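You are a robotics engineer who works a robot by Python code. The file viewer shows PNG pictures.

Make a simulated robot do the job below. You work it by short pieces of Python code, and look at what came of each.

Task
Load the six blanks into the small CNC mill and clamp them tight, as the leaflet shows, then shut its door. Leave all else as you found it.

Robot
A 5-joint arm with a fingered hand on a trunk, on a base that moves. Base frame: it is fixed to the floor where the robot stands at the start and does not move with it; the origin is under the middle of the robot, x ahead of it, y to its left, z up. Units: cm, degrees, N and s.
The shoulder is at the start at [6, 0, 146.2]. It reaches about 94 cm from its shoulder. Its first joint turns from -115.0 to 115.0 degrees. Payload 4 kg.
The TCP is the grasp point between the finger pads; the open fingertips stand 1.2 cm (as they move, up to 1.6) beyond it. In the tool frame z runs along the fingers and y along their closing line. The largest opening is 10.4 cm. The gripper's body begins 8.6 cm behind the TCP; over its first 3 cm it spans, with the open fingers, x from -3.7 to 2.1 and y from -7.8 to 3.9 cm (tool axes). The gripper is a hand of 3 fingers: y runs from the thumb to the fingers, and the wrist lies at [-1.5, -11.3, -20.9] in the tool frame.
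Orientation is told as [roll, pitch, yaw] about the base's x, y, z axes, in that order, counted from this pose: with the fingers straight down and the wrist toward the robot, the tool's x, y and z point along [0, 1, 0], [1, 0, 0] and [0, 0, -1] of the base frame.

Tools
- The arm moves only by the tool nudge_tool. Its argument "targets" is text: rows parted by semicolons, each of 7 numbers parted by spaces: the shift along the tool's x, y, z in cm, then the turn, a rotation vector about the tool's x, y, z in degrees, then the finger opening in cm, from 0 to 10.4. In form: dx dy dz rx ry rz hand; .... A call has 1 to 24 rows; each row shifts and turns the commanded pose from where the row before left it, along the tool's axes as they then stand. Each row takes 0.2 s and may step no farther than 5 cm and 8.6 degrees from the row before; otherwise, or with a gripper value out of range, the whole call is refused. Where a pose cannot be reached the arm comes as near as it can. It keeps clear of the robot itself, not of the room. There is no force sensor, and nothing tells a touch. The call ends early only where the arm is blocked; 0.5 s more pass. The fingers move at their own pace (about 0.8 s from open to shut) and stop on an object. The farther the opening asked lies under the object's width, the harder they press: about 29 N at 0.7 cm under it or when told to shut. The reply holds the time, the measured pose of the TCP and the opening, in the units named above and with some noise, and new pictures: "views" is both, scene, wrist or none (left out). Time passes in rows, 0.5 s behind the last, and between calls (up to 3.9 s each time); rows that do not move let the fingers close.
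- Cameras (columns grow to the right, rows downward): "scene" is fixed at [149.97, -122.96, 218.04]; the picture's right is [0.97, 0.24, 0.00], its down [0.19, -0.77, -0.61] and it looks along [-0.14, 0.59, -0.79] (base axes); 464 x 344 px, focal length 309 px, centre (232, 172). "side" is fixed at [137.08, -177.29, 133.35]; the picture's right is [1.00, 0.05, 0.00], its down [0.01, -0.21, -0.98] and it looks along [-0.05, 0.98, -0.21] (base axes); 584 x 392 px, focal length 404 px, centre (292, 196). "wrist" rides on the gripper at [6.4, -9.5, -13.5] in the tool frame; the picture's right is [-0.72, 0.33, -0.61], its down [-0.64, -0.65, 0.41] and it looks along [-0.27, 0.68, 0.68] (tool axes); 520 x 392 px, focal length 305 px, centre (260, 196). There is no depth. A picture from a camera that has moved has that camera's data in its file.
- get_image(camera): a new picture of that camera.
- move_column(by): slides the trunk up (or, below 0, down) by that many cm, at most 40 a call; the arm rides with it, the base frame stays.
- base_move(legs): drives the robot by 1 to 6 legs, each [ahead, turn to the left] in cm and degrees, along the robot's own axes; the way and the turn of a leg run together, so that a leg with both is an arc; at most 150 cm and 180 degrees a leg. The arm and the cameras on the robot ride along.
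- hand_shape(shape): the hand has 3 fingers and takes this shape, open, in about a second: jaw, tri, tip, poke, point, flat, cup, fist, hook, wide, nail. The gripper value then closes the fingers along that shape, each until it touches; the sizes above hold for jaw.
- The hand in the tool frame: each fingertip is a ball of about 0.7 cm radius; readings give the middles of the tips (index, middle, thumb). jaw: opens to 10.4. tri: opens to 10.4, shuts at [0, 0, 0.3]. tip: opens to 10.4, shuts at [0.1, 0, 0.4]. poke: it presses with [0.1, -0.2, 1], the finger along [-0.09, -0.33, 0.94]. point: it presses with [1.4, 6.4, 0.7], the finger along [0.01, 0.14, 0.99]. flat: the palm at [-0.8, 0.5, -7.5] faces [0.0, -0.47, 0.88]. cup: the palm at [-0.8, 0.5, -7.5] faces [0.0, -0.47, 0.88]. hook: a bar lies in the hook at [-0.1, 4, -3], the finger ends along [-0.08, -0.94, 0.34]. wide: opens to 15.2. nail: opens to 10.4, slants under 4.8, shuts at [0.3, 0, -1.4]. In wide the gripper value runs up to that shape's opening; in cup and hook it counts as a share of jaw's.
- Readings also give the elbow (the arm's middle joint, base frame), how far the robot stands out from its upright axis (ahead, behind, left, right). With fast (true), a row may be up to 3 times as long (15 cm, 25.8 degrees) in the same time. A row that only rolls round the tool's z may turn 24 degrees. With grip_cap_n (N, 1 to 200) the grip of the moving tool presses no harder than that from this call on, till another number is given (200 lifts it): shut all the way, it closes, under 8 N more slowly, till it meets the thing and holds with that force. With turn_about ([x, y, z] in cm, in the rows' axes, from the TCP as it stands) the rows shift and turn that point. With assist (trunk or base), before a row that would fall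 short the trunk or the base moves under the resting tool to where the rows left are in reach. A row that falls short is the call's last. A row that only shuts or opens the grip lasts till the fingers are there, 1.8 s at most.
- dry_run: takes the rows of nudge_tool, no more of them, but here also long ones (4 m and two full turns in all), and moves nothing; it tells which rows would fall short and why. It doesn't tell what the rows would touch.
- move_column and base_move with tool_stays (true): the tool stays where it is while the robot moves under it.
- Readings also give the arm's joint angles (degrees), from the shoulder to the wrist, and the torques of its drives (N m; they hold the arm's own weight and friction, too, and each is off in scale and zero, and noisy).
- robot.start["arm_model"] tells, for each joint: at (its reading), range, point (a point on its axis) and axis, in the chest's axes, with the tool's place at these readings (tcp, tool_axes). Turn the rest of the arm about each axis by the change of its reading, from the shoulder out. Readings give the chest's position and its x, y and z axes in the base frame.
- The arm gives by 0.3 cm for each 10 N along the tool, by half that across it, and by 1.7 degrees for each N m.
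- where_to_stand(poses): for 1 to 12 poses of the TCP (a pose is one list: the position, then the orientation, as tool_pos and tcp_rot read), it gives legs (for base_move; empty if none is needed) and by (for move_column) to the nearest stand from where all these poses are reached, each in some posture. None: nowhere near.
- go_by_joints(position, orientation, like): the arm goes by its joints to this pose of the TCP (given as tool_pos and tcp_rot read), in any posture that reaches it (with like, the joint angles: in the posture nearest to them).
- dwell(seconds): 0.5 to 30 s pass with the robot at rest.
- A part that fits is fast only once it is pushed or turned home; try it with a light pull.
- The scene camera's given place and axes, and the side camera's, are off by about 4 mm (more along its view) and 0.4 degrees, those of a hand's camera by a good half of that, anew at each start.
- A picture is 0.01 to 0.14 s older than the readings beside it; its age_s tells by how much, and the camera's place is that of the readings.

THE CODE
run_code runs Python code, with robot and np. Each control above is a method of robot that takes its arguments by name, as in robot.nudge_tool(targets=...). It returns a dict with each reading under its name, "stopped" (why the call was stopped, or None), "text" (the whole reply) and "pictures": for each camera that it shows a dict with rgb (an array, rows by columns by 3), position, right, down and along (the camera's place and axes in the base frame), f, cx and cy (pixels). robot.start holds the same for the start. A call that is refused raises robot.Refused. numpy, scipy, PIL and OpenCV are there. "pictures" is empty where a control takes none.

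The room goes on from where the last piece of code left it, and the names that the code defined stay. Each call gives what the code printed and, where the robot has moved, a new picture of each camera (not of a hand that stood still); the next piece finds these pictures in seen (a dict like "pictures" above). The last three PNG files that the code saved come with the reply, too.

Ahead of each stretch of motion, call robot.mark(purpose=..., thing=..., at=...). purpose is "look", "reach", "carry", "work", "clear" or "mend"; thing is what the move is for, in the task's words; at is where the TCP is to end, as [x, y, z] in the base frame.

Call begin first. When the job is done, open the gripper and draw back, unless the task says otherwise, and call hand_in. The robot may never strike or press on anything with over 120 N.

Request:
begin()

```text
The code runs in /workdir/runs/start0.
time: 0.0
tool_pos: [31.02, -14.08, 102.04]
tcp_rot: [2.8, -27.7, -35.1]
width: 10.36
shape: jaw
fingertips: [[0.63, 5.75, 0.22], [-1.1, 5.98, 0.35], [-0.09, -5.92, 0.16]]
joint angles: [32.6, 92.9, 0.0, 137.4, 0.0, -115.2, 2.7]
joint torques: [0.76, -13.98, 0.26, 4.58, -0.03, -1.12, 0.02]
elbow: [34.55, -18.17, 140.99]
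trunk travel left (down, up): [-97.5, 1.5]
robot x, y, heading: [-0.17, -0.11, -0.0]
stands out: [42.8, 28.6, 32.6, 32.6]
chest position: [-0.04, 0.11, 146.25]
chest axes: [[1.0, 0.0, 0.0], [0.0, 1.0, 0.0], [0.0, 0.0, 1.0]]
at 0 s; pictures: scene, wrist, side
```

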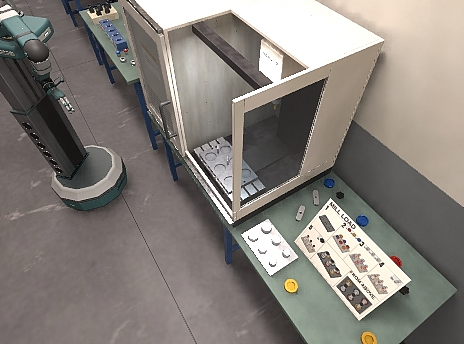

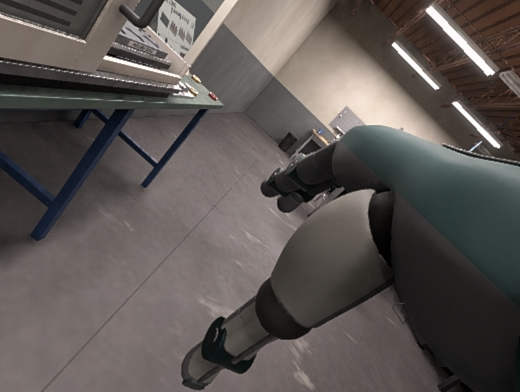

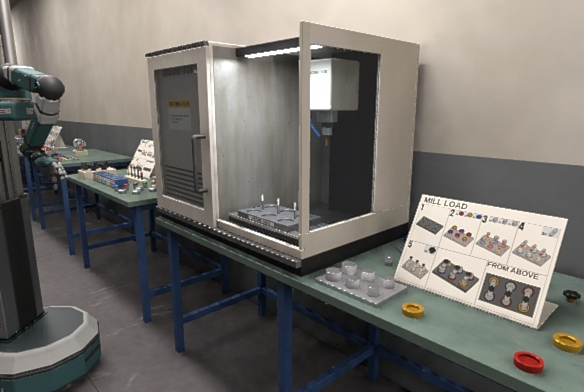

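```python
import numpy as np, cv2
from PIL import Image
print(robot.start.keys())
for k,v in robot.start.items():
    if k not in ('pictures','text'): print(k, v)
P=robot.start['pictures']
for c in P:
    print(c,{k:v for k,v in P[c].items() if k!='rgb'})
def crop(rgb,box,s,name):
    x0,y0,x1,y1=box
    im=Image.fromarray(np.asarray(rgb).astype(np.uint8)).crop(box).resize(((x1-x0)*s,(y1-y0)*s),Image.BICUBIC)
    im.save(name)
crop(P['side']['rgb'],(380,180,584,392),5,'a.png')
crop(P['scene']['rgb'],(225,165,445,344),5,'b.png')
crop(P['scene']['rgb'],(140,90,300,240),6,'c.png')
```

```text
dict_keys(['stopped', 'text', 'time', 'tool_pos', 'tcp_rot', 'width', 'shape', 'fingertips', 'joint angles', 'joint torques', 'elbow', 'trunk travel left (down, up)', 'robot x, y, heading', 'stands out', 'chest position', 'chest axes', 'pictures', 'arm_model'])
stopped None
time 0.0
tool_pos [31.02, -14.08, 102.04]
tcp_rot [2.8, -27.7, -35.1]
width 10.36
shape jaw
fingertips [[0.63, 5.75, 0.22], [-1.1, 5.98, 0.35], [-0.09, -5.92, 0.16]]
joint angles [32.6, 92.9, 0.0, 137.4, 0.0, -115.2, 2.7]
joint torques [0.76, -13.98, 0.26, 4.58, -0.03, -1.12, 0.02]
elbow [34.55, -18.17, 140.99]
trunk travel left (down, up) [-97.5, 1.5]
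robot x, y, heading [-0.17, -0.11, -0.0]
stands out [42.8, 28.6, 32.6, 32.6]
chest position [-0.04, 0.11, 146.25]
chest axes [[1.0, 0.0, 0.0], [0.0, 1.0, 0.0], [0.0, 0.0, 1.0]]
arm_model {'at': [32.63, 92.94, 0.0, 137.43, 0.0, -115.17, 2.68], 'range': [[-112.0, 112.0], [-18.0, 155.0], [0.0, 0.0], [2.0, 147.0], [0.0, 0.0], [-115.0, 115.0], [-172.0, 172.0]], 'point': [[6.0, 0.0, -9.99], [6.0, 0.0, 0.01], [14.56, -5.49, -0.52], [34.38, -18.17, -5.47], [29.02, -14.75, -15.58], [13.38, -4.73, -30.96], [18.72, -8.15, -33.94]], 'axis': [[0.0, 0.0, -1.0], [0.5392, 0.8422, 0.0], [0.0, 0.0, 0.0], [0.5392, 0.8422, 0.0], [0.0, 0.0, 0.0], [0.5392, 0.8422, 0.0], [0.762, -0.4879, -0.4259]], 'slides': [False, False, False, False, False, False, False], 'tcp': [30.98, -14.01, -44.11], 'tool_axes': [[0.5554, 0.8305, 0.0424], [0.7245, -0.5083, 0.4655], [0.4081, -0.2279, -0.884]]}
scene {'position': array([ 149.97, -122.96,  218.04]), 'right': array([0.9713, 0.2377, 0.    ]), 'down': array([ 0.1883, -0.7697, -0.61  ]), 'along': array([-0.145 ,  0.5925, -0.7924]), 'f': 309.2, 'cx': 232.0, 'cy': 172.0, 'age_s': 0.048}
wrist {'position': array([ 22.16,  -0.96, 109.81]), 'right': array([-0.4129, -0.6239,  0.6635]), 'down': array([-0.6638, -0.2926, -0.6883]), 'along': array([ 0.6236, -0.7246, -0.2934]), 'f': 304.7, 'cx': 260.0, 'cy': 196.0, 'age_s': 0.039}
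side {'position': array([ 137.08, -177.29,  133.35]), 'right': array([0.9989, 0.0471, 0.    ]), 'down': array([ 0.0101, -0.2136, -0.9769]), 'along': array([-0.046 ,  0.9758, -0.2139]), 'f': 403.6, 'cx': 292.0, 'cy': 196.0, 'age_s': 0.029}
at 0 s; pictures: a.png, b.png, c.png
```

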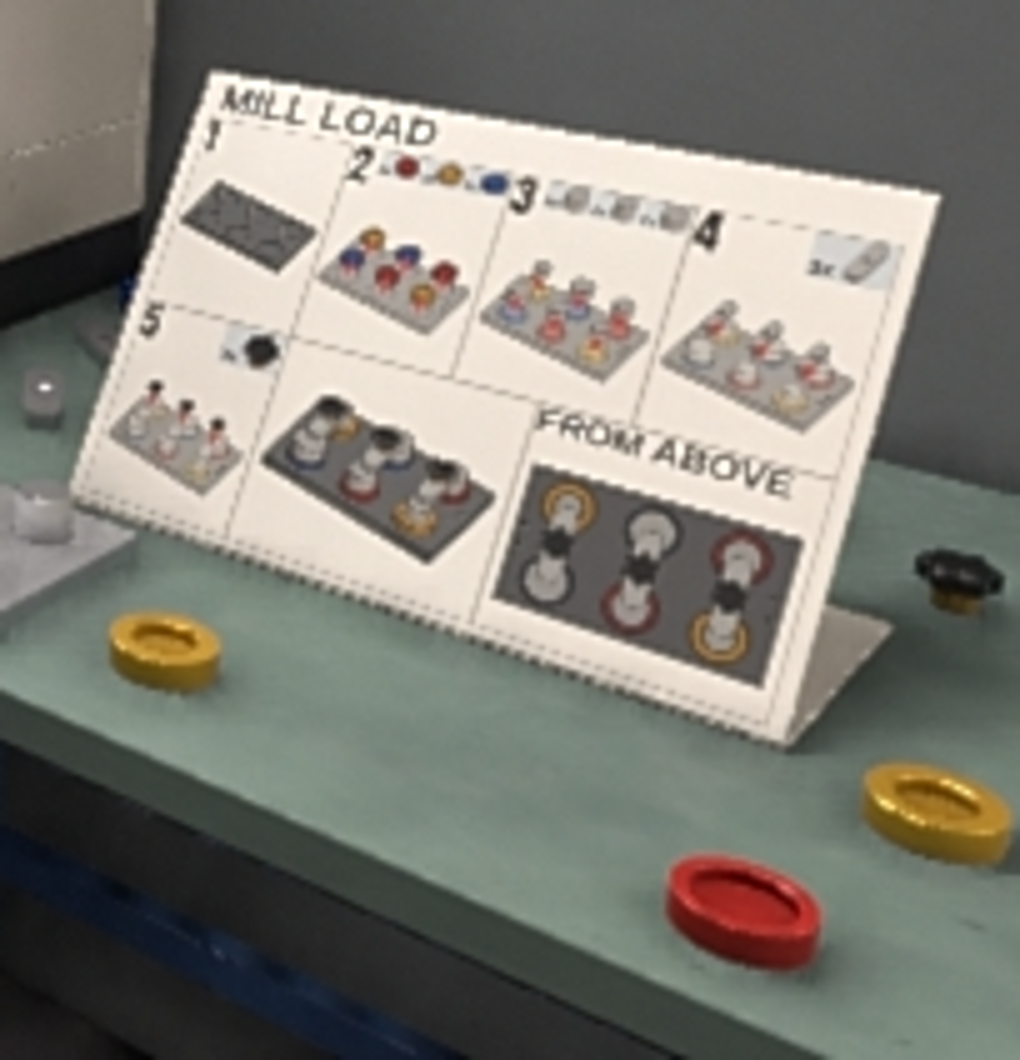

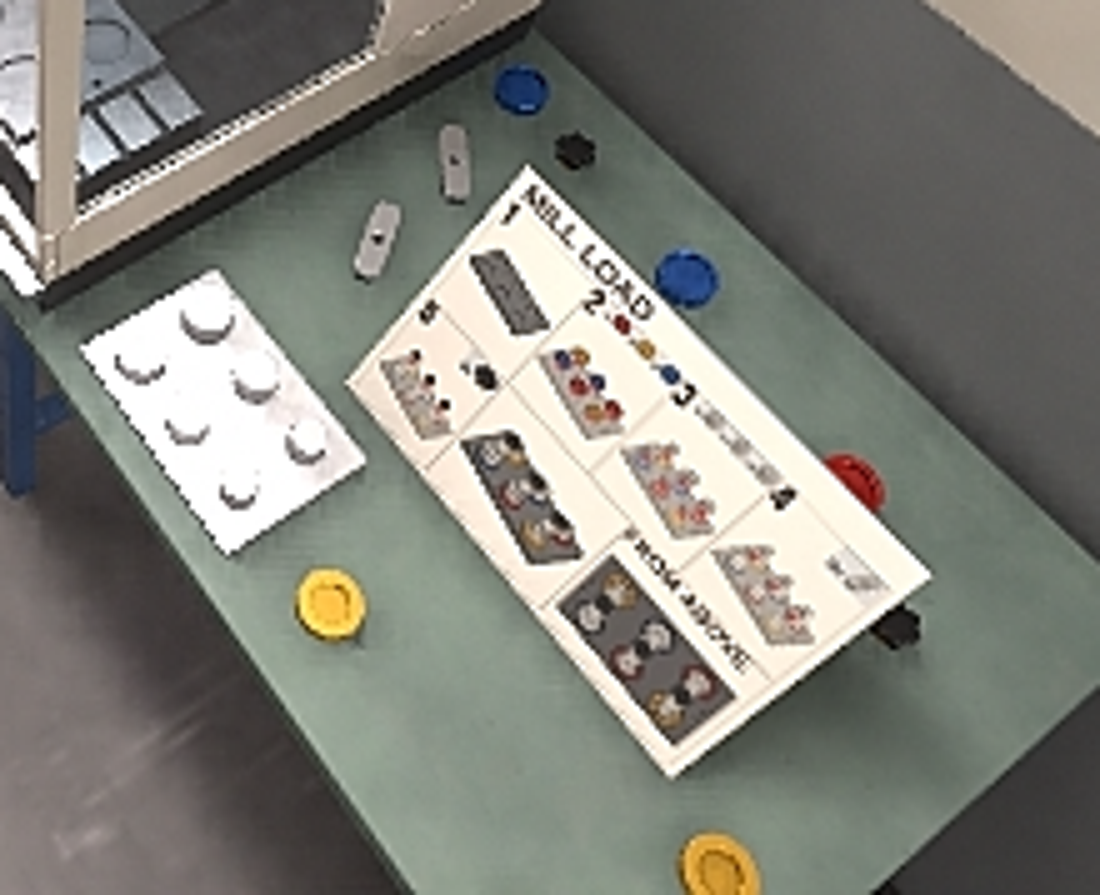

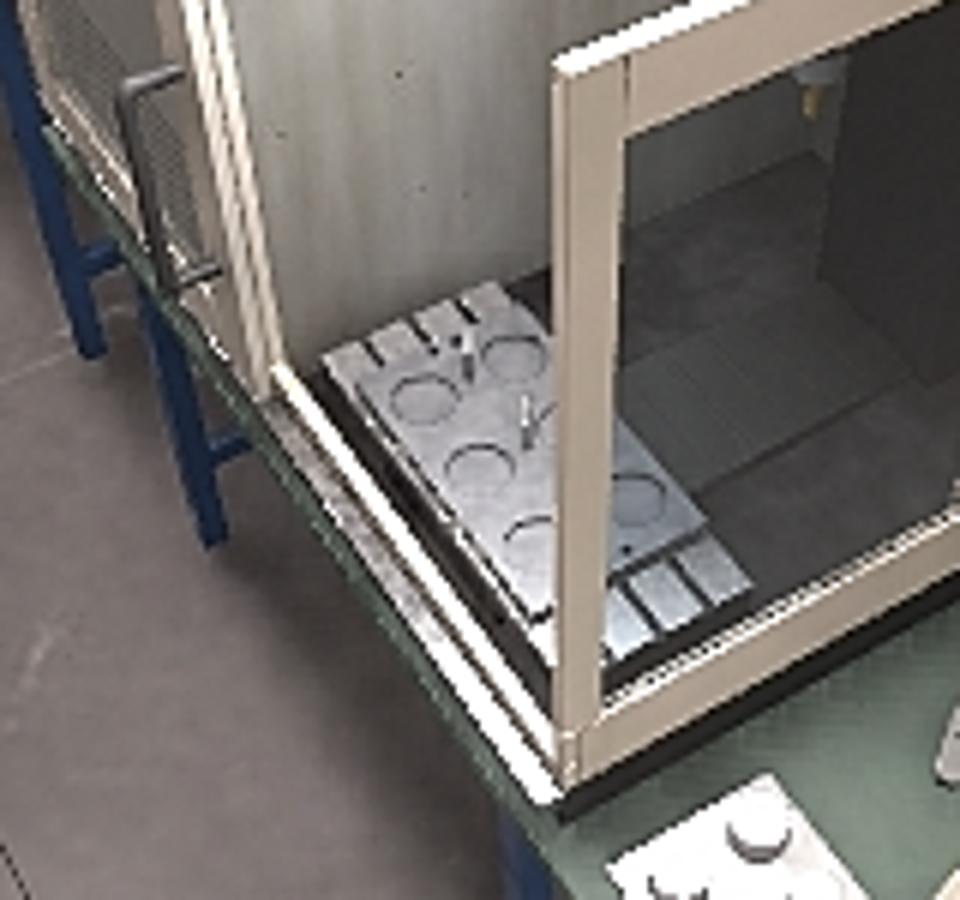

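```python
import time
print([m for m in dir(robot) if not m.startswith('_')])
def avg(cam,n=8):
    acc=None
    for i in range(n):
        r=robot.get_image(camera=cam)
        p=r['pictures'][cam]
        a=np.asarray(p['rgb']).astype(np.float32)
        acc=a if acc is None else acc+a
    p=dict(p); p['rgb']=acc/n
    return p
t=time.time()
S0=avg('scene'); D0=avg('side')
print(time.time()-t)
r=robot.get_image(camera='wrist'); print(r['text'])
def crop(rgb,box,s,name,gamma=1.0):
    x0,y0,x1,y1=box
    a=np.clip(np.asarray(rgb,dtype=np.float32),0,255)
    a=(255*(a/255)**gamma)
    a=a[y0:y1,x0:x1]
    a=cv2.resize(a,None,fx=s,fy=s,interpolation=cv2.INTER_CUBIC)
    Image.fromarray(np.clip(a,0,255).astype(np.uint8)).save(name)
crop(S0['rgb'],(0,0,464,344),3,'a.png')
crop(D0['rgb'],(0,0,584,392),2,'b.png')
crop(D0['rgb'],(210,170,430,330),6,'c.png')
```

```text
['Refused', 'start']
7.32126784324646
taken
at 0 s; pictures: a.png, b.png, c.png
```

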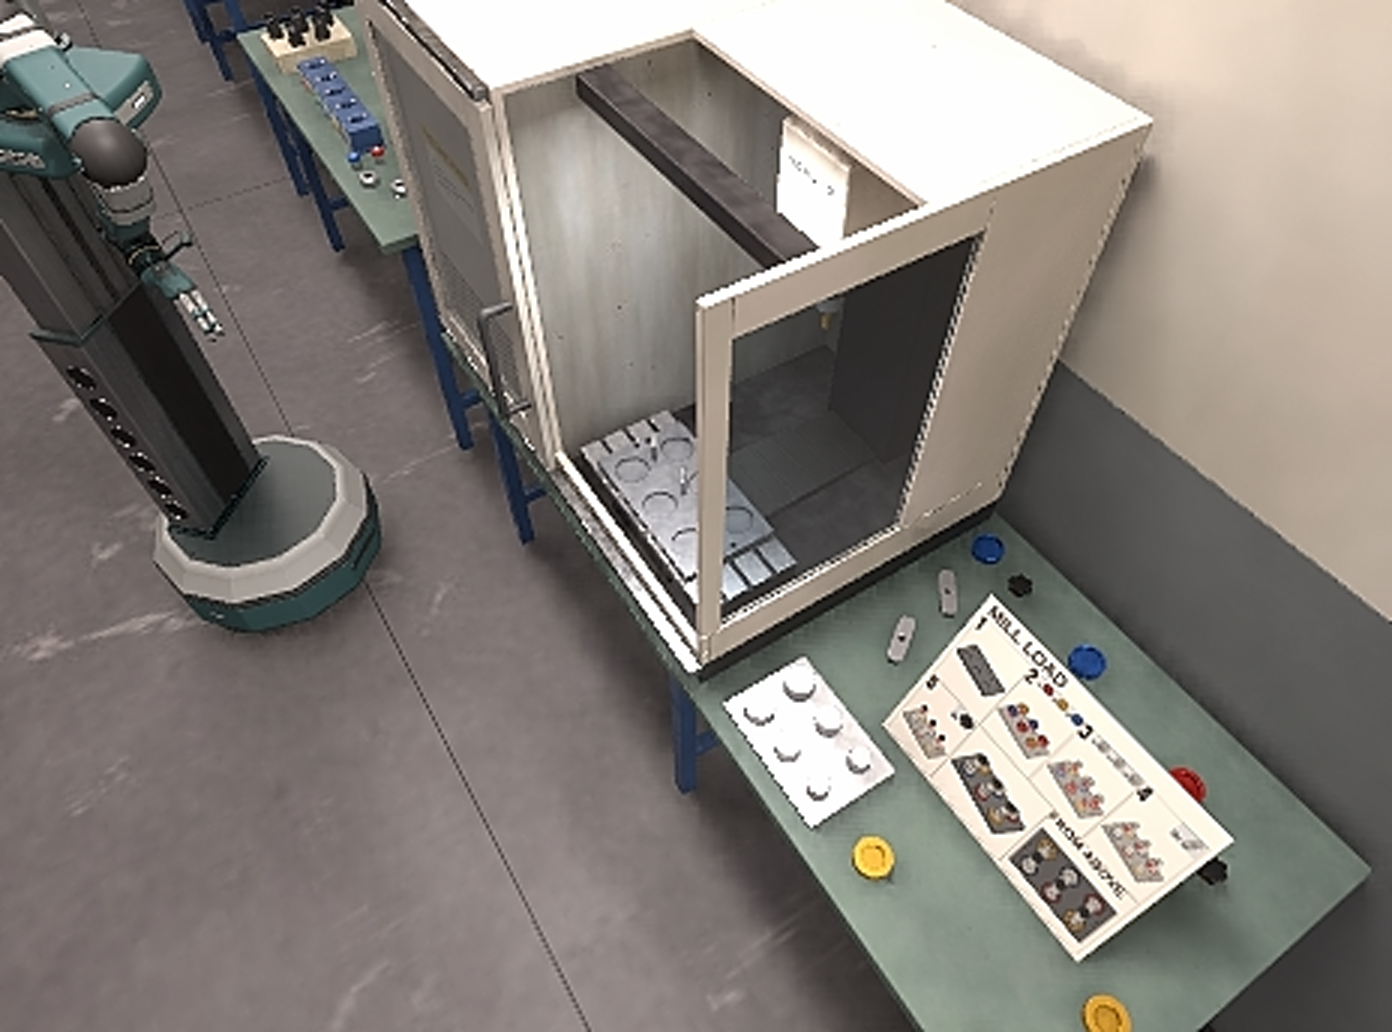

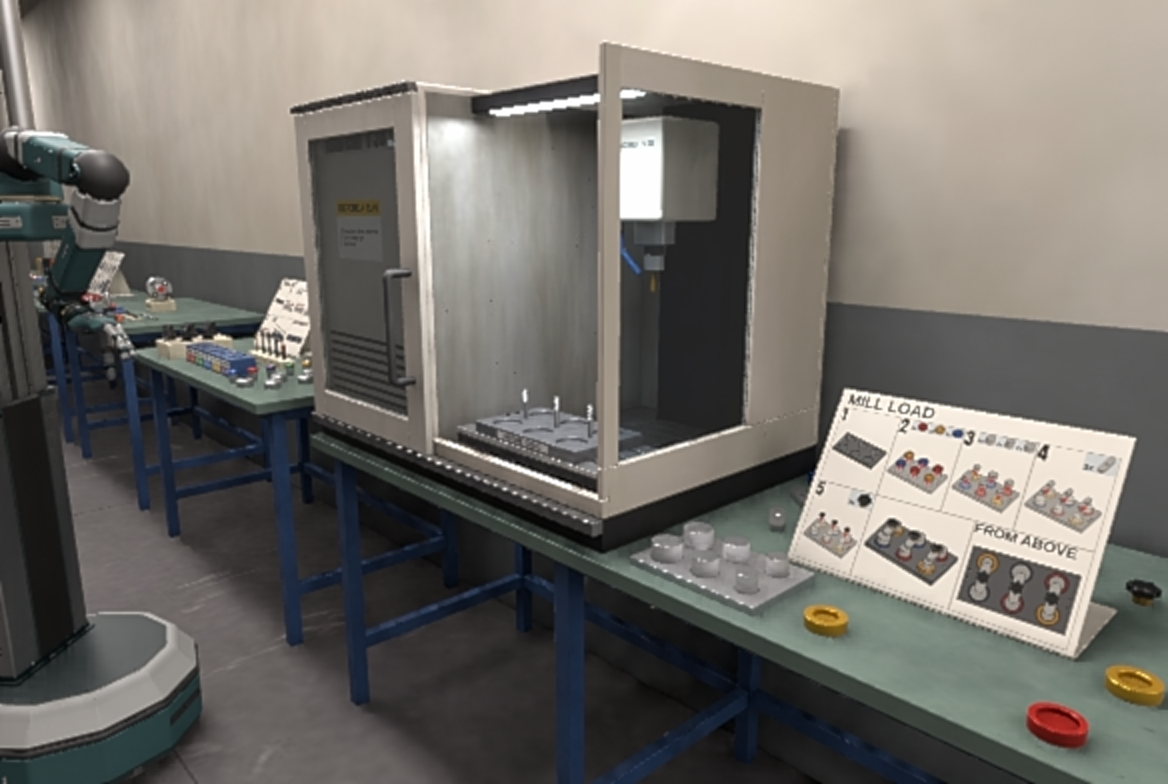

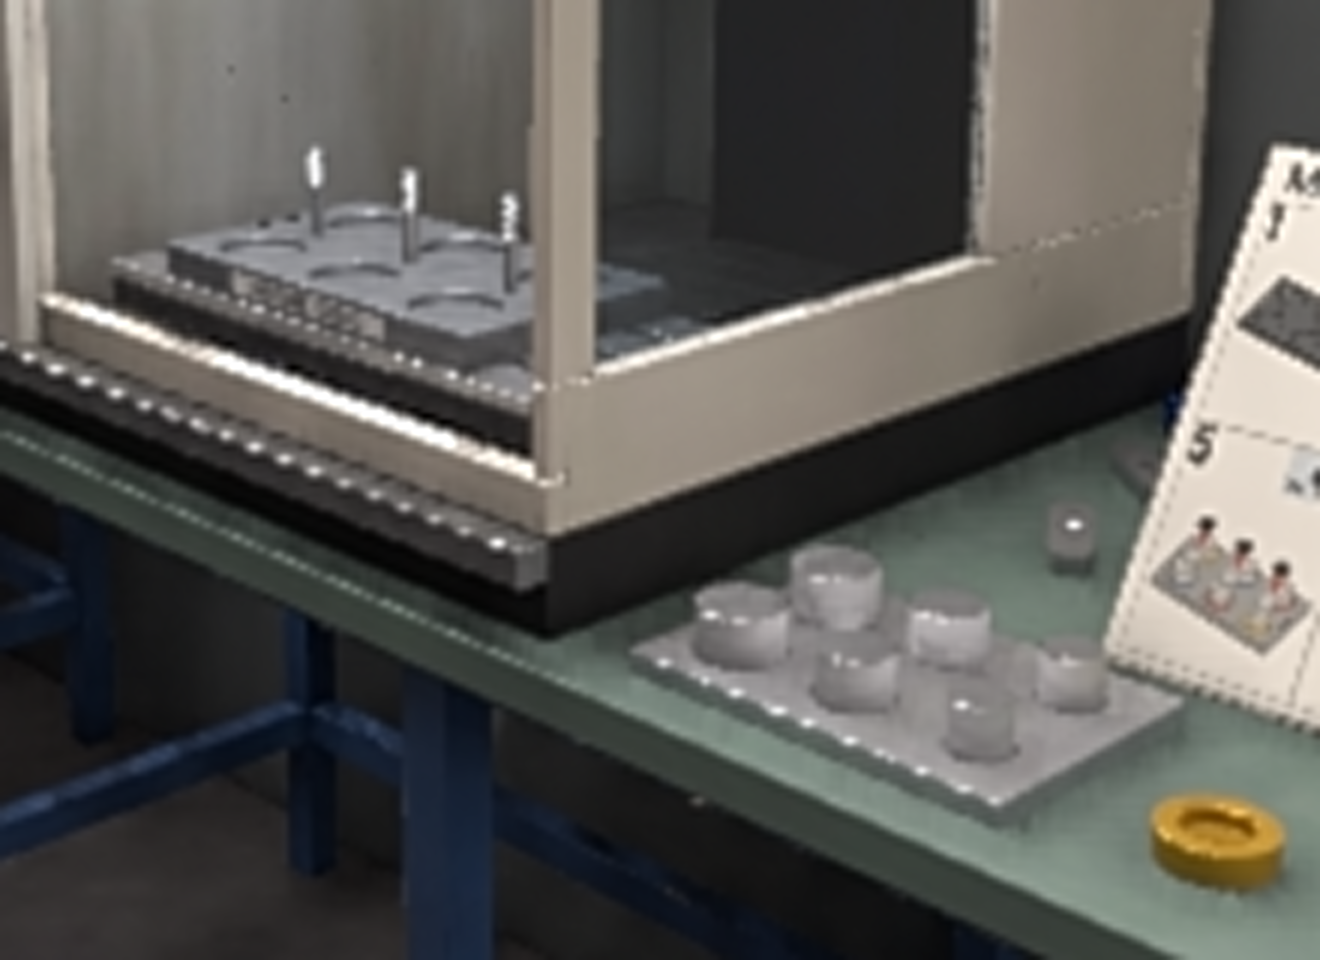

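```python
from scipy.spatial.transform import Rotation as Rot
np.set_printoptions(precision=2,suppress=True,linewidth=150)
def ray(p,u,v):
    d=np.array(p['along'])+np.array(p['right'])*(u-p['cx'])/p['f']+np.array(p['down'])*(v-p['cy'])/p['f']
    return np.array(p['position'],float),d/np.linalg.norm(d)
def onz(p,u,v,z):
    o,d=ray(p,u,v); return o+d*(z-o[2])/d[2]
def proj(p,X):
    X=np.asarray(X,float)-np.array(p['position'])
    z=X@np.array(p['along'])
    return np.stack([p['cx']+p['f']*(X@np.array(p['right']))/z,p['cy']+p['f']*(X@np.array(p['down']))/z],-1)
def tri(obs):
    A=np.zeros((3,3));b=np.zeros(3)
    rs=[ray(*o) for o in obs]
    for o,d in rs:
        M=np.eye(3)-np.outer(d,d);A+=M;b+=M@o
    X=np.linalg.solve(A,b)
    return X,[round(float(np.linalg.norm(np.cross(X-o,d))),2) for o,d in rs]
pts={'yellow1':((874/3,856/3),(826/2,614/2)),
'yellow2':((1107/3,1013/3),(1135/2,677/2)),
'knobR':((1213/3,871/3),(1143/2,586/2)),
'mill FR bottom':((701/3,679/3),(602/2,553/2)),
'mill FR top':((701/3,303/3),(604/2,42/2)),
'mill BR top':((1152/3,121/3),(838/2,88/2)),
'leaf TL':((991/3,595/3),(844/2,389/2)),
'leaf TR':((1233/3,839/3),(1136/2,438/2)),
'leaf BL':((883/3,724/3),(789/2,558/2)),
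'leaf BR':((1079/3,961/3),(1074/2,657/2)),
'tray FL':((724/3,703/3),(630/2,557/2)),
'tray FR':((813/3,826/3),(752/2,608/2)),
'tray BR':((894/3,773/3),(814/2,573/2)),
'handle top':((484/3,313/3),(387/2,274/2)),
'handle bot':((503/3,416/3),(394/2,382/2)),
'stud1 top':((140+465/6,90+333/6),(210+316/6,170+148/6)),
'stud2 top':((140+526/6,90+394/6),(210+409/6,170+170/6)),
'stud1 bot':((140+468/6,90+382/6),(210+317/6,170+237/6)),
'stud2 bot':((140+528/6,90+449/6),(210+410/6,170+263/6)),
'sill L':((140+277/6,90+370/6),(210+45/6,170+298/6)),
'top L':((503/3,95/3),(427/2,92/2)),
'bar L':((578/3,77/3),(473/2,98/2)),
'strap1':((902/3,638/3),(778/2,513/2)),
}
for k,(a,b) in pts.items():
    print(k,*tri([(S0,*a),(D0,*b)]))
```

```text
yellow1 [165.12 -74.71  80.21] [0.18, 0.18]
yellow2 [197.99 -87.86  79.8 ] [0.34, 0.34]
knobR [212.67 -65.48  80.94] [0.11, 0.11]
mill FR bottom [133.8  -51.9   78.55] [0.37, 0.37]
mill FR top [133.62 -52.11 157.99] [0.48, 0.48]
mill BR top [178.88  -6.08 157.95] [0.47, 0.47]
leaf TL [174.38 -42.15 104.71] [0.26, 0.26]
leaf TR [204.82 -70.9  104.53] [0.33, 0.33]
leaf BL [164.31 -52.92  78.73] [0.4, 0.4]
leaf BR [194.58 -81.74  78.69] [0.13, 0.13]
tray FL [138.49 -55.78  79.63] [0.28, 0.28]
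tray FR [155.65 -72.2   79.56] [0.06, 0.06]
tray BR [166.58 -61.27  80.01] [0.18, 0.18]
handle top [ 90.87 -20.2  122.2 ] [0.25, 0.25]
handle bot [ 91.46 -22.28 101.15] [0.55, 0.55]
stud1 top [117.3  -19.07  99.19] [0.5, 0.5]
stud2 top [124.02 -24.31  98.91] [0.46, 0.46]
stud1 bot [117.36 -19.34  93.08] [0.44, 0.44]
stud2 bot [124.26 -25.37  92.92] [0.32, 0.32]
sill L [ 98.36 -18.06  88.2 ] [0.39, 0.39]
top L [ 99.01 -16.57 156.48] [0.59, 0.59]
bar L [106.64  -9.45 156.25] [0.48, 0.48]
strap1 [165.36 -37.35  80.59] [0.37, 0.37]
at 0 s; pictures: none, as the robot has not moved
```

```python
TH=np.radians(46.0)
Vv=np.array([np.cos(TH),np.sin(TH),0]); Uu=np.array([np.sin(TH),-np.cos(TH),0]); Zz=np.array([0,0,1.])
O=np.array([133.7,-52.0,0])
def B(u,v,z): return O+Uu*u+Vv*v+Zz*z
def toB(X):
    X=np.asarray(X,float)-O
    return np.stack([X@Uu,X@Vv,X[...,2]],-1)
def rect(p,z,ur,vr,s,name=None,grid=5,gamma=1.0,marks=()):
    us=np.arange(ur[0],ur[1],1/s); vs=np.arange(vr[1],vr[0],-1/s)
    UU,VV=np.meshgrid(us,vs)
    X=O+UU[...,None]*Uu+VV[...,None]*Vv+Zz*z
    q=proj(p,X).astype(np.float32)-0.5
    bad=((X-np.array(p['position']))@np.array(p['along']))<0
    q[bad]=-10
    im=cv2.remap(np.asarray(p['rgb'],np.float32),q[...,0],q[...,1],cv2.INTER_CUBIC)
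    im=(255*(np.clip(im,0,255)/255)**gamma).astype(np.uint8).copy()
    if grid:
        for u in np.arange(np.ceil(ur[0]/grid)*grid,ur[1],grid):
            x=int(round((u-ur[0])*s))
            cv2.putText(im,'%g'%u,(x+2,12),cv2.FONT_HERSHEY_SIMPLEX,0.4,(0,255,255),1)
            for v in np.arange(np.ceil(vr[0]/grid)*grid,vr[1],grid):
                y=int(round((vr[1]-v)*s)); cv2.drawMarker(im,(x,y),(0,255,255),cv2.MARKER_CROSS,5,1)
        for v in np.arange(np.ceil(vr[0]/grid)*grid,vr[1],grid):
            y=int(round((vr[1]-v)*s)); cv2.putText(im,'%g'%v,(2,y-2),cv2.FONT_HERSHEY_SIMPLEX,0.4,(0,255,255),1)
    for m in marks:
        c=(int(round((m[0]-ur[0])*s*16)),int(round((vr[1]-m[1])*s*16)))
        cv2.circle(im,c,int(m[2]*s*16),(255,0,255),1,cv2.LINE_AA,4)
    if name: Image.fromarray(im).save(name)
    return im
for k,(a,b) in pts.items():
    print(k,toB(tri([(S0,*a),(D0,*b)])[0]))
print('robot',toB([0,0,0]))
rect(S0,79.5,(-15,105),(-15,75),10,'a.png',10)
rect(S0,93,(-55,5),(-10,40),18,'b.png',5)
rect(D0,79.5,(-15,105),(-15,75),10,'c.png',10);
```

```text
yellow1 [38.38  5.49 80.21]
yellow2 [71.16 18.87 79.8 ]
knobR [66.17 45.16 80.94]
mill FR bottom [ 0.    0.14 78.55]
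mill FR top [  0.02  -0.14 157.99]
mill BR top [  0.61  64.42 157.95]
leaf TL [ 22.42  35.34 104.71]
leaf TR [ 64.29  35.81 104.53]
leaf BL [22.65 20.6  78.73]
leaf BR [64.45 20.9  78.69]
tray FL [ 6.08  0.61 79.63]
tray FR [29.82  0.72 79.56]
tray BR [30.09 16.18 80.01]
handle top [-52.89  -6.88 122.2 ]
handle bot [-51.03  -7.96 101.15]
stud1 top [-34.68  12.3   99.19]
stud2 top [-26.2   13.2   98.91]
stud1 bot [-34.44  12.14  93.08]
stud2 bot [-25.29  12.6   92.92]
sill L [-49.    -0.13  88.2 ]
top L [-49.56   1.39 156.48]
bar L [-49.03  11.81 156.25]
strap1 [12.6  32.54 80.59]
robot [-132.3   -55.47    0.  ]
at 0 s; pictures: a.png, b.png, c.png
```

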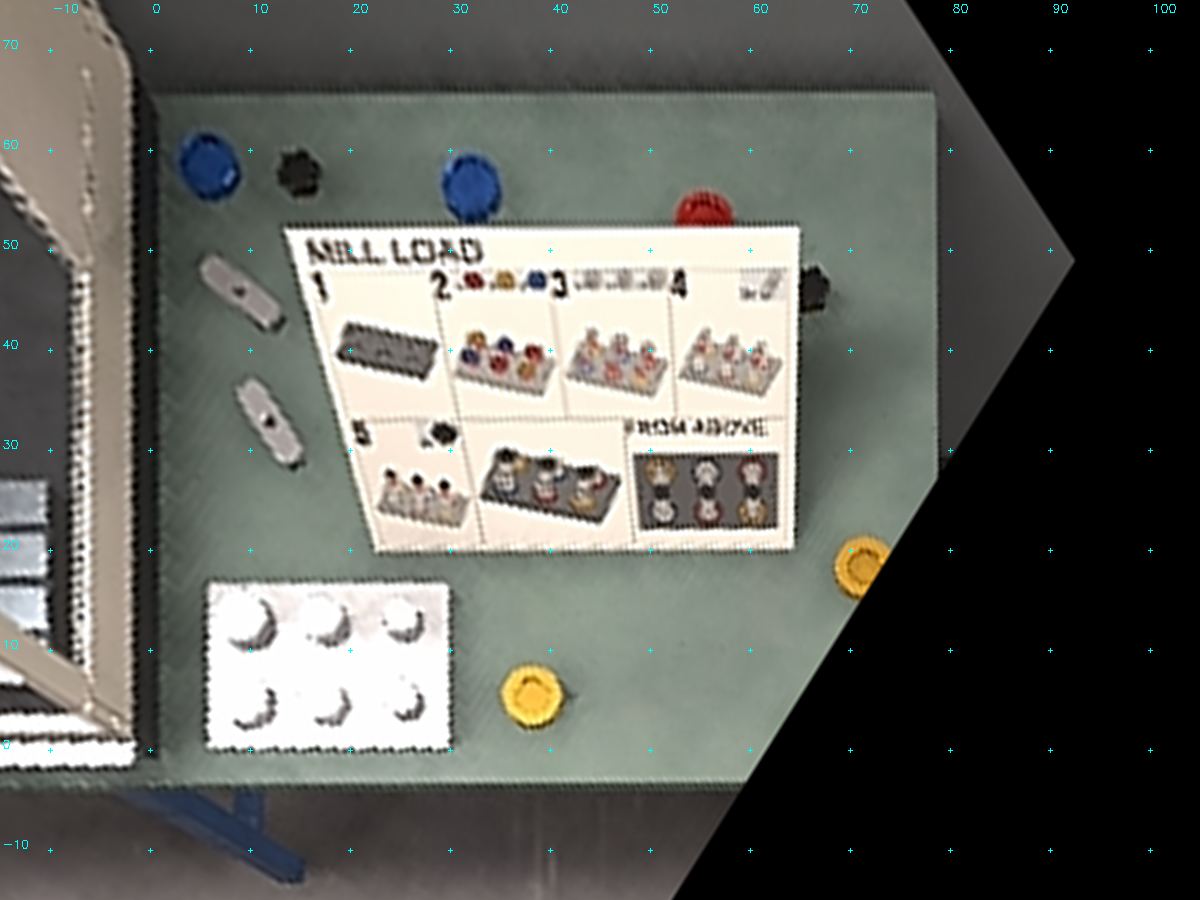

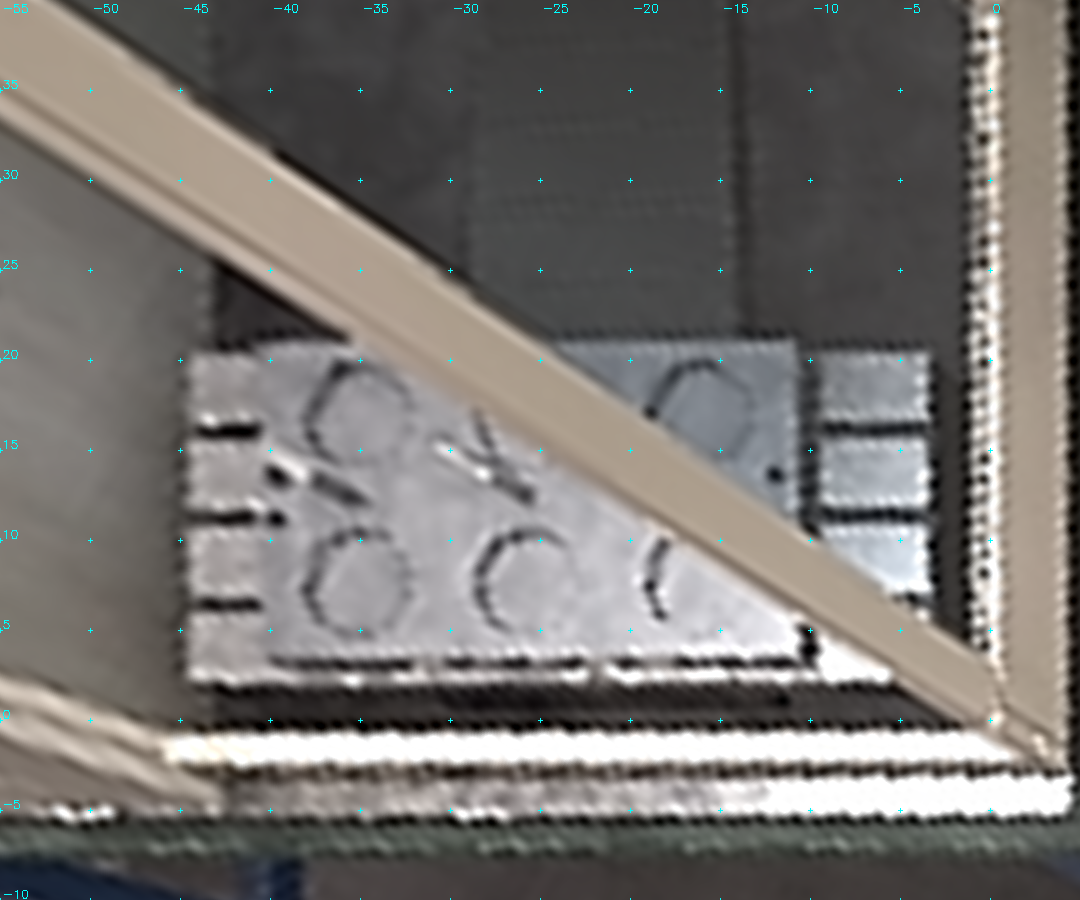

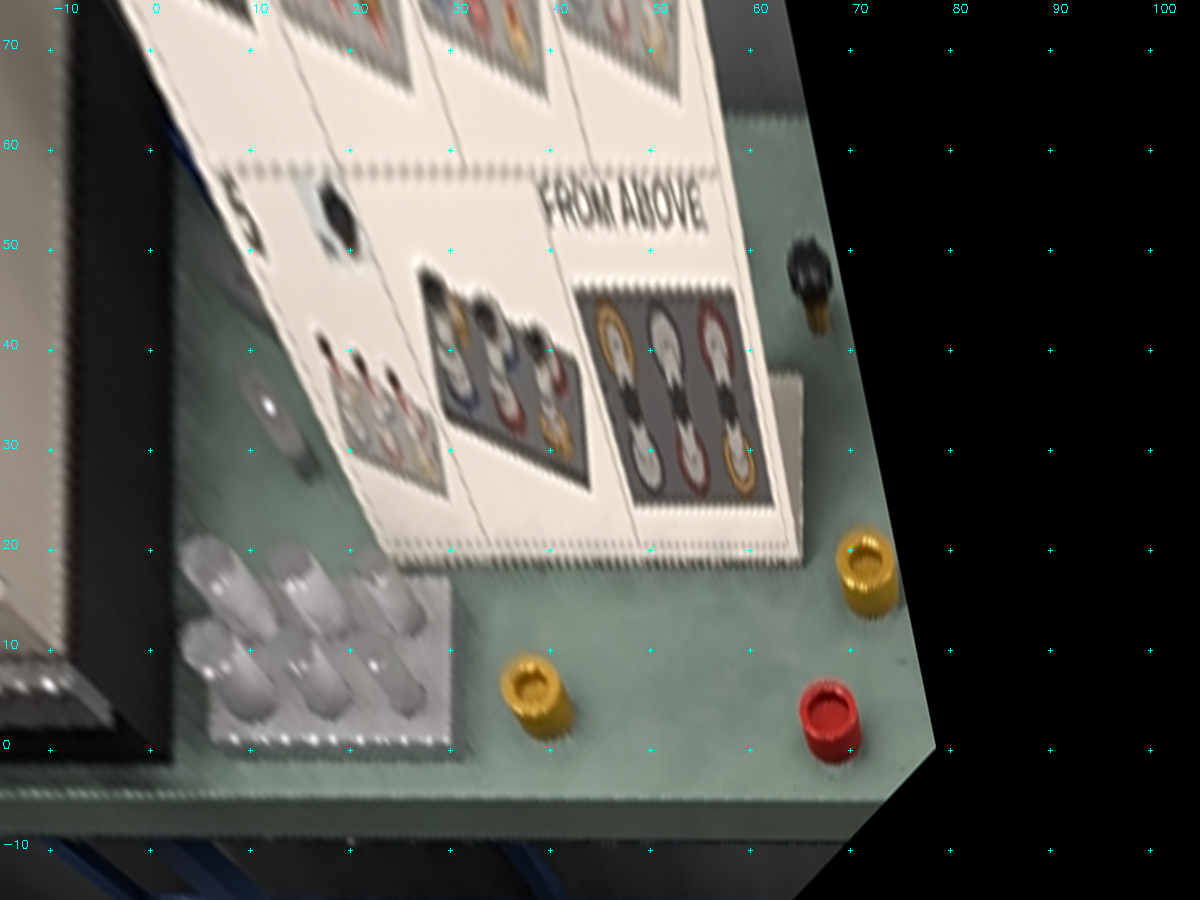

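```python
def rectplane(p,P0,Px,Py,W,H,name=None,gamma=1.0):
    a=(np.arange(W)+.5)/W; b=(np.arange(H)+.5)/H
    A,Bb=np.meshgrid(a,b)
    X=P0+A[...,None]*(Px-P0)+Bb[...,None]*(Py-P0)
    q=proj(p,X).astype(np.float32)-0.5
    im=cv2.remap(np.asarray(p['rgb'],np.float32),q[...,0],q[...,1],cv2.INTER_CUBIC)
    im=(255*(np.clip(im,0,255)/255)**gamma).astype(np.uint8)
    if name: Image.fromarray(im).save(name)
    return im
rectplane(D0,B(22,35.7,105),B(65,35.7,105),B(22,20.5,78.3),1290,920,'a.png')
crop(S0['rgb'],(0,0,140,220),5,'b.png',0.8)
crop(D0['rgb'],(0,0,140,392),3,'c.png',0.7)
```

```text
at 0 s; pictures: a.png, b.png, c.png
```

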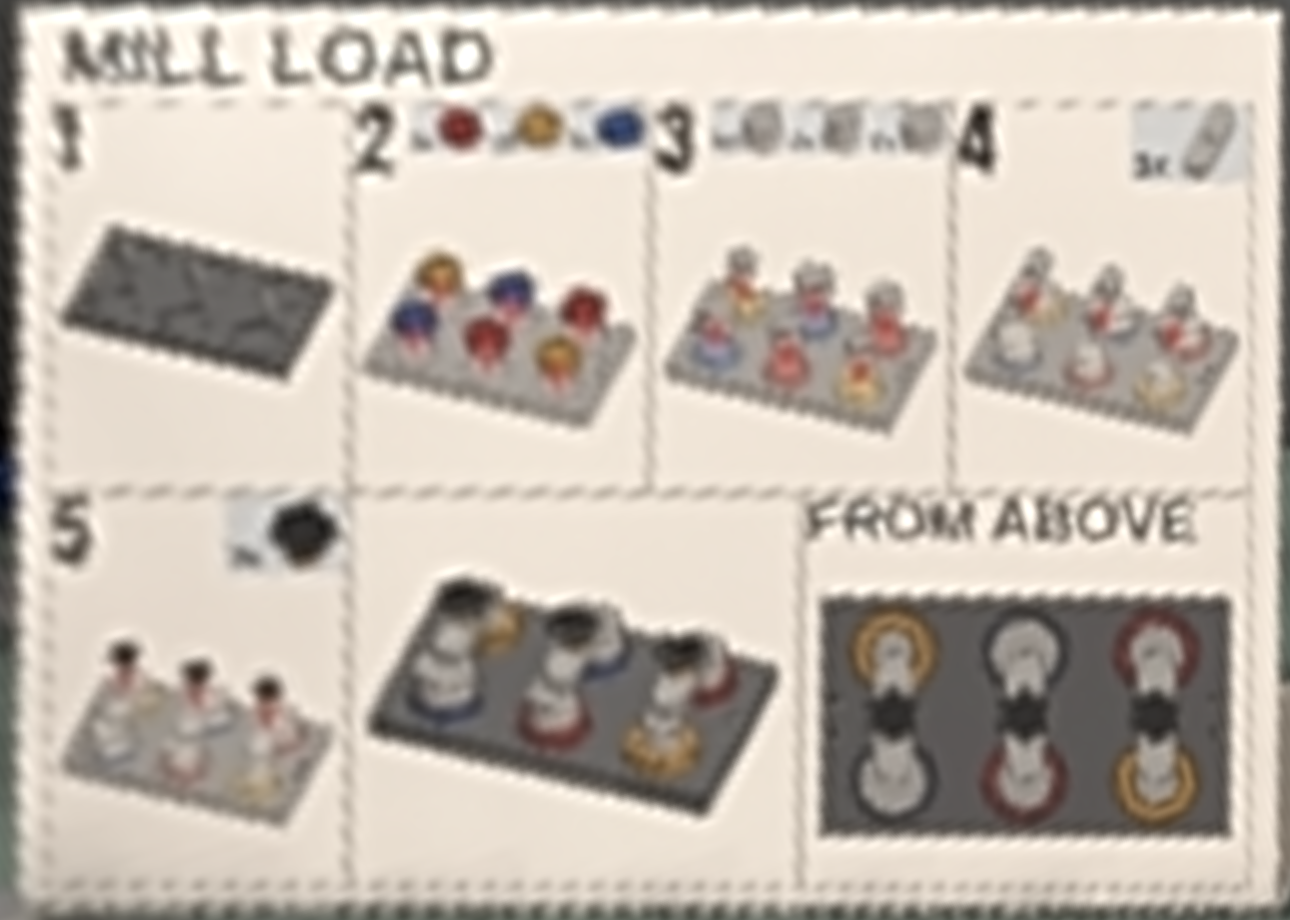

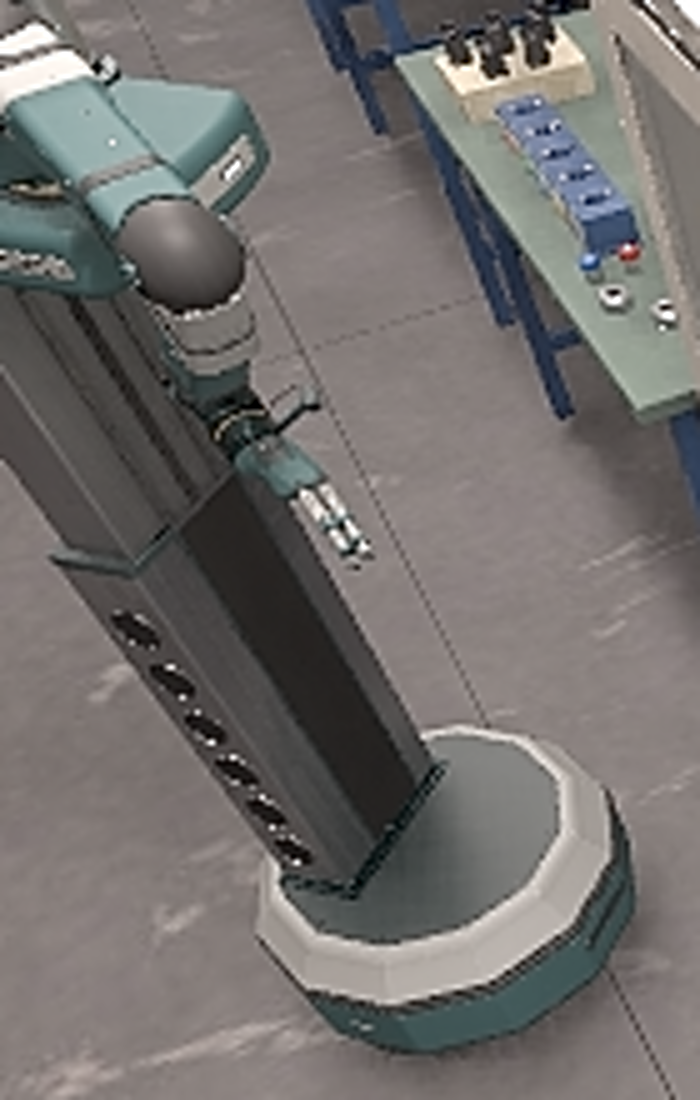

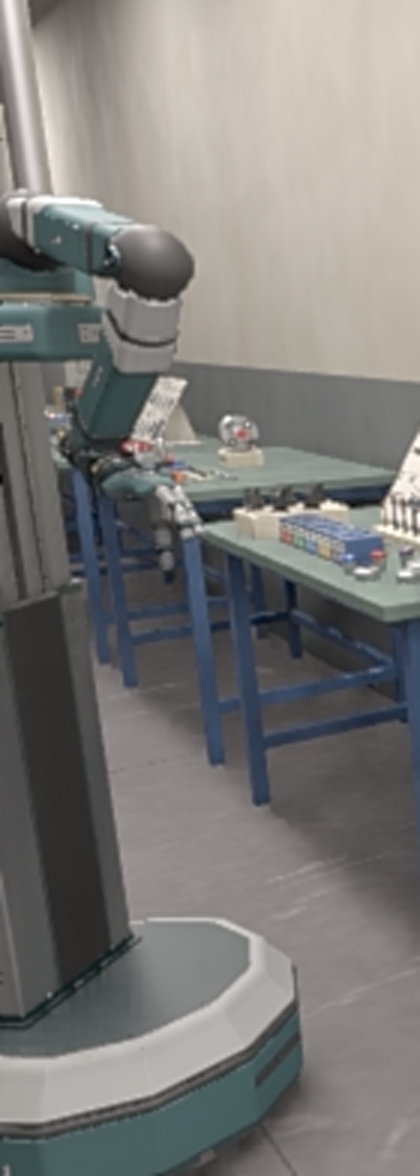

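```python
def ony(p,u,v,y):
    o,d=ray(p,u,v); return o+d*(y-o[1])/d[1]
def onv(p,u,v,vv):
    o,d=ray(p,u,v); t=(vv-(o-O)@Vv)/(d@Vv); return toB(o+d*t)
def onu(p,u,v,uu):
    o,d=ray(p,u,v); t=(uu-(o-O)@Uu)/(d@Uu); return toB(o+d*t)
print('wing L top front',ony(S0,243/5,92/5,32), ony(S0,268/5,150/5,32),ony(S0,160/5,78/5,32))
print('wing R', ony(D0,60/3,310/3,-32),ony(D0,60/3,358/3,-32),ony(D0,0,310/3,-32))
print('col front bottom R',tri([(S0,353/5,893/5),(D0,22/3,1020/3)]),'L',tri([(S0,443/5,767/5),(D0,140/3,938/3)]))
print('col top R',tri([(S0,135/5,572/5),(D0,10/3,605/3)]))
print('elbow',tri([(S0,182/5,255/5),(D0,155/3,260/3)]), 'r',62/5/309*np.linalg.norm(np.array(robot.start['elbow'])-S0['position']))
print('leg1 foot',toB(onz(D0,360/2,702/2,0)),toB(onz(S0,527/3,543/3,0)))
print('leg2 foot',toB(onz(S0,686/3,792/3,0)), onv(D0,570/2,700/2,3))
print('leg back',toB(onz(D0,746/2,760/2,0)),toB(onz(D0,524/2,632/2,0)))
print('roof corner',toB(onz(S0,694/3,35/3,158)),toB(onz(S0,922/3,206/3,158)))
print('bar',toB(onz(S0,578/3,77/3,156)),toB(onz(S0,612/3,70/3,156)),onu(S0,578/3,97/3,-49),onu(D0,473/2,112/2,-49))
print('spindle tip',toB(tri([(S0,827/3,328/3),(D0,653/2,291/2)])[0]))
print('head FR bottom',onu(D0,662/2,220/2,-17),'head FL top',toB(tri([(S0,785/3,118/3),(D0,600/2,122/2)])[0]),'FR top',toB(tri([(S0,849/3,166/3),(D0,662/2,118/2)])[0]))
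print('door', onv(D0,295/2,112/2,-2),onv(D0,415/2,92/2,-2),onv(D0,422/2,452/2,-2),onv(D0,314/2,410/2,-2))
print('table left',toB(onz(D0,311/2,437/2,78.3)))
crop(D0['rgb'],(140,30,240,240),5,'a.png',0.8)
crop(D0['rgb'],(140,200,584,392),3,'b.png',0.6)
rectplane(D0,B(-100,-2,160),B(-45,-2,160),B(-100,-2,80),660,960,'c.png',0.7);
```

```text
wing L top front [ -1.42  32.   127.1 ] [ -1.74  32.   119.9 ] [-12.56  32.   127.5 ]
wing R [ 31.52 -32.   134.87] [ 30.67 -32.   129.17] [ 24.02 -32.   134.87]
col front bottom R (array([ -1.5 , -16.99,  29.32]), [0.32, 0.32]) L (array([-1.02,  9.49, 28.81]), [0.83, 0.83])
col top R (array([  5.57, -18.79,  95.99]), [2.85, 2.85])
elbow (array([ 35.94, -20.41, 141.6 ]), [0.7, 0.7]) r 6.978305138286156
leg1 foot [-101.02    5.42    0.  ] [-98.76   3.08   0.  ]
leg2 foot [-11.15   2.92   0.  ] [-10.68   3.    44.8 ]
leg back [-12.14  63.76   0.  ] [-99.75  63.53   0.  ]
roof corner [-48.03  28.73 158.  ] [ -1.22  28.9  158.  ]
bar [-49.97  11.75 156.  ] [-49.19  16.47 156.  ] [-49.    11.   153.91] [-49.    12.26 153.49]
spindle tip [-25.21  39.96 117.76]
head FR bottom [-17.    33.41 132.45] head FL top [-33.42  33.32 151.82] FR top [-18.93  34.26 151.65]
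door [-98.85  -2.   156.64] [-47.33  -2.   155.72] [-50.49  -2.    85.44] [-100.39   -2.     85.59]
table left [-102.17   -2.51   78.3 ]
at 0 s; pictures: a.png, b.png, c.png
```

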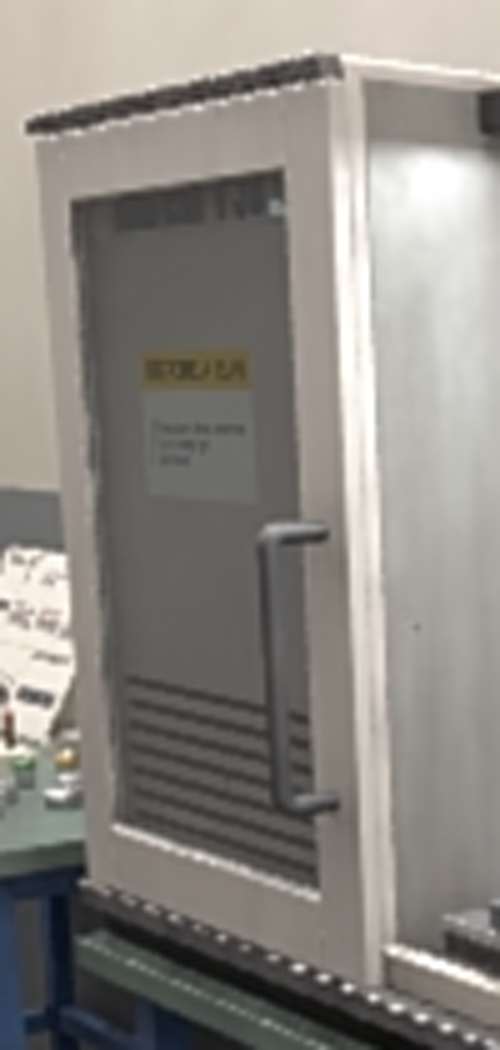

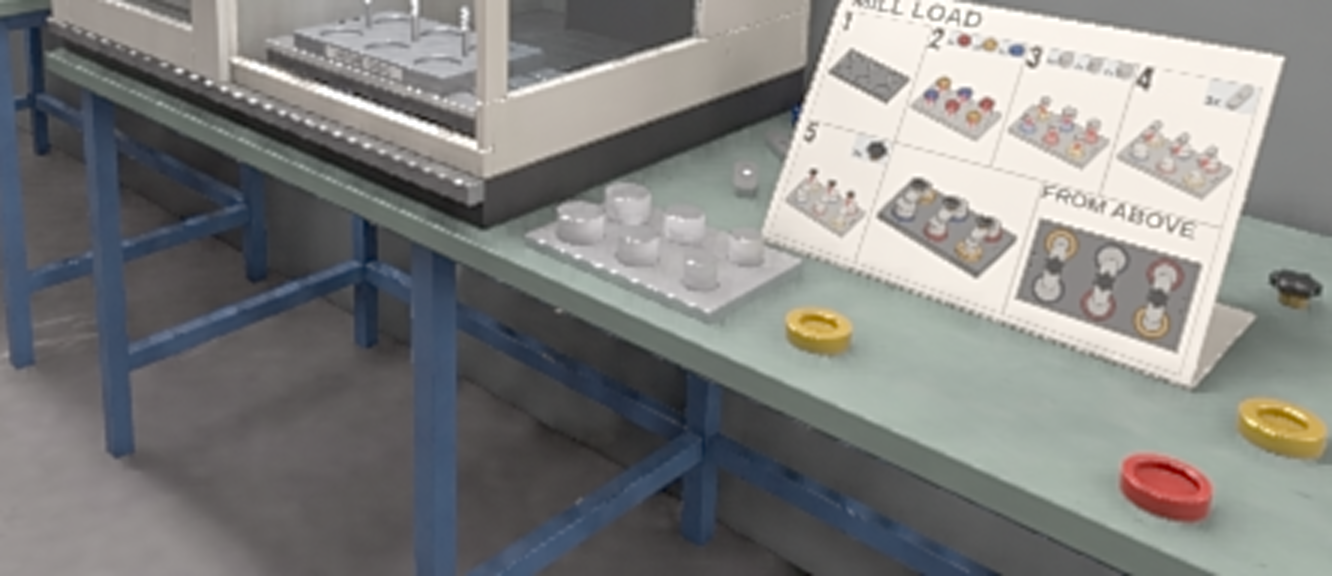

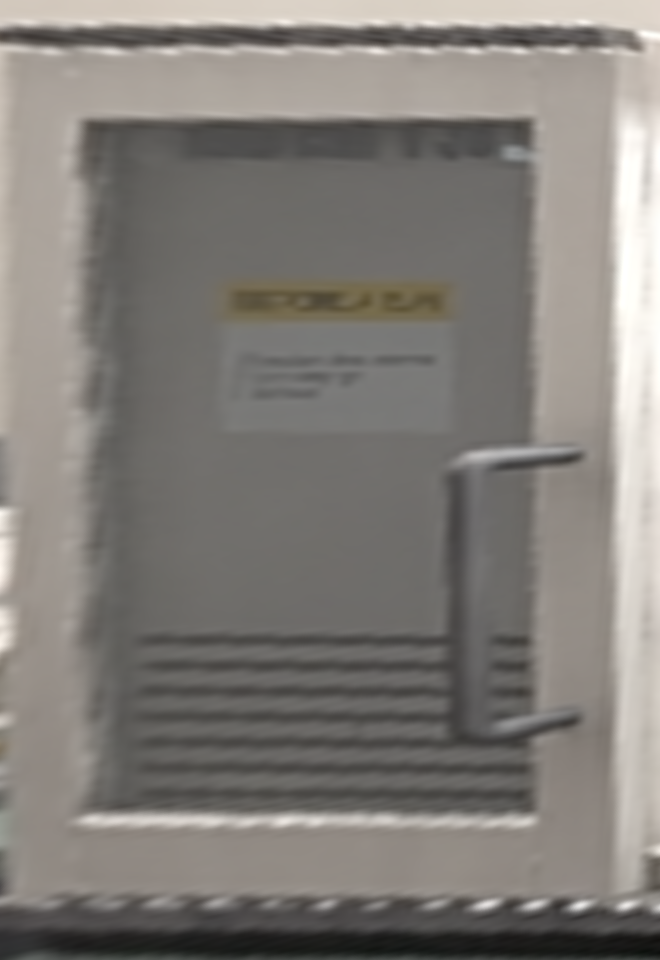

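```python
def rectxy(p,z,xr,yr,s,gamma=0.8):
    xs=np.arange(xr[0],xr[1],1/s); ys=np.arange(yr[1],yr[0],-1/s)
    XX,YY=np.meshgrid(xs,ys)
    X=np.stack([XX,YY,np.full_like(XX,z)],-1)
    q=proj(p,X).astype(np.float32)-0.5
    im=cv2.remap(np.asarray(p['rgb'],np.float32),q[...,0],q[...,1],cv2.INTER_CUBIC)
    im=(255*(np.clip(im,0,255)/255)**gamma).astype(np.uint8).copy()
    for x in np.arange(xr[0],xr[1],10):
        for y in np.arange(yr[0],yr[1],10):
            cv2.drawMarker(im,(int((x-xr[0])*s),int((yr[1]-y)*s)),(255,0,0) if x==0 and y==0 else (0,255,255),cv2.MARKER_CROSS,7,1)
    return im
Image.fromarray(np.hstack([rectxy(S0,z,(-50,50),(-50,50),6) for z in (20,29)])).save('a.png')
Image.fromarray(np.hstack([rectxy(S0,z,(-50,50),(-50,50),6) for z in (128,135)])).save('b.png')
crop(D0['rgb'],(0,50,80,200),8,'c.png',0.7)
print(tri([(S0,72/5,232/5),(D0,60/3,310/3)]),tri([(S0,100/5,295/5),(D0,60/3,358/3)]))
```

```text
(array([ 15.23, -11.62, 135.74]), [1.36, 1.36]) (array([ 14.69, -12.19, 129.21]), [1.35, 1.35])
at 0 s; pictures: a.png, b.png, c.png
```

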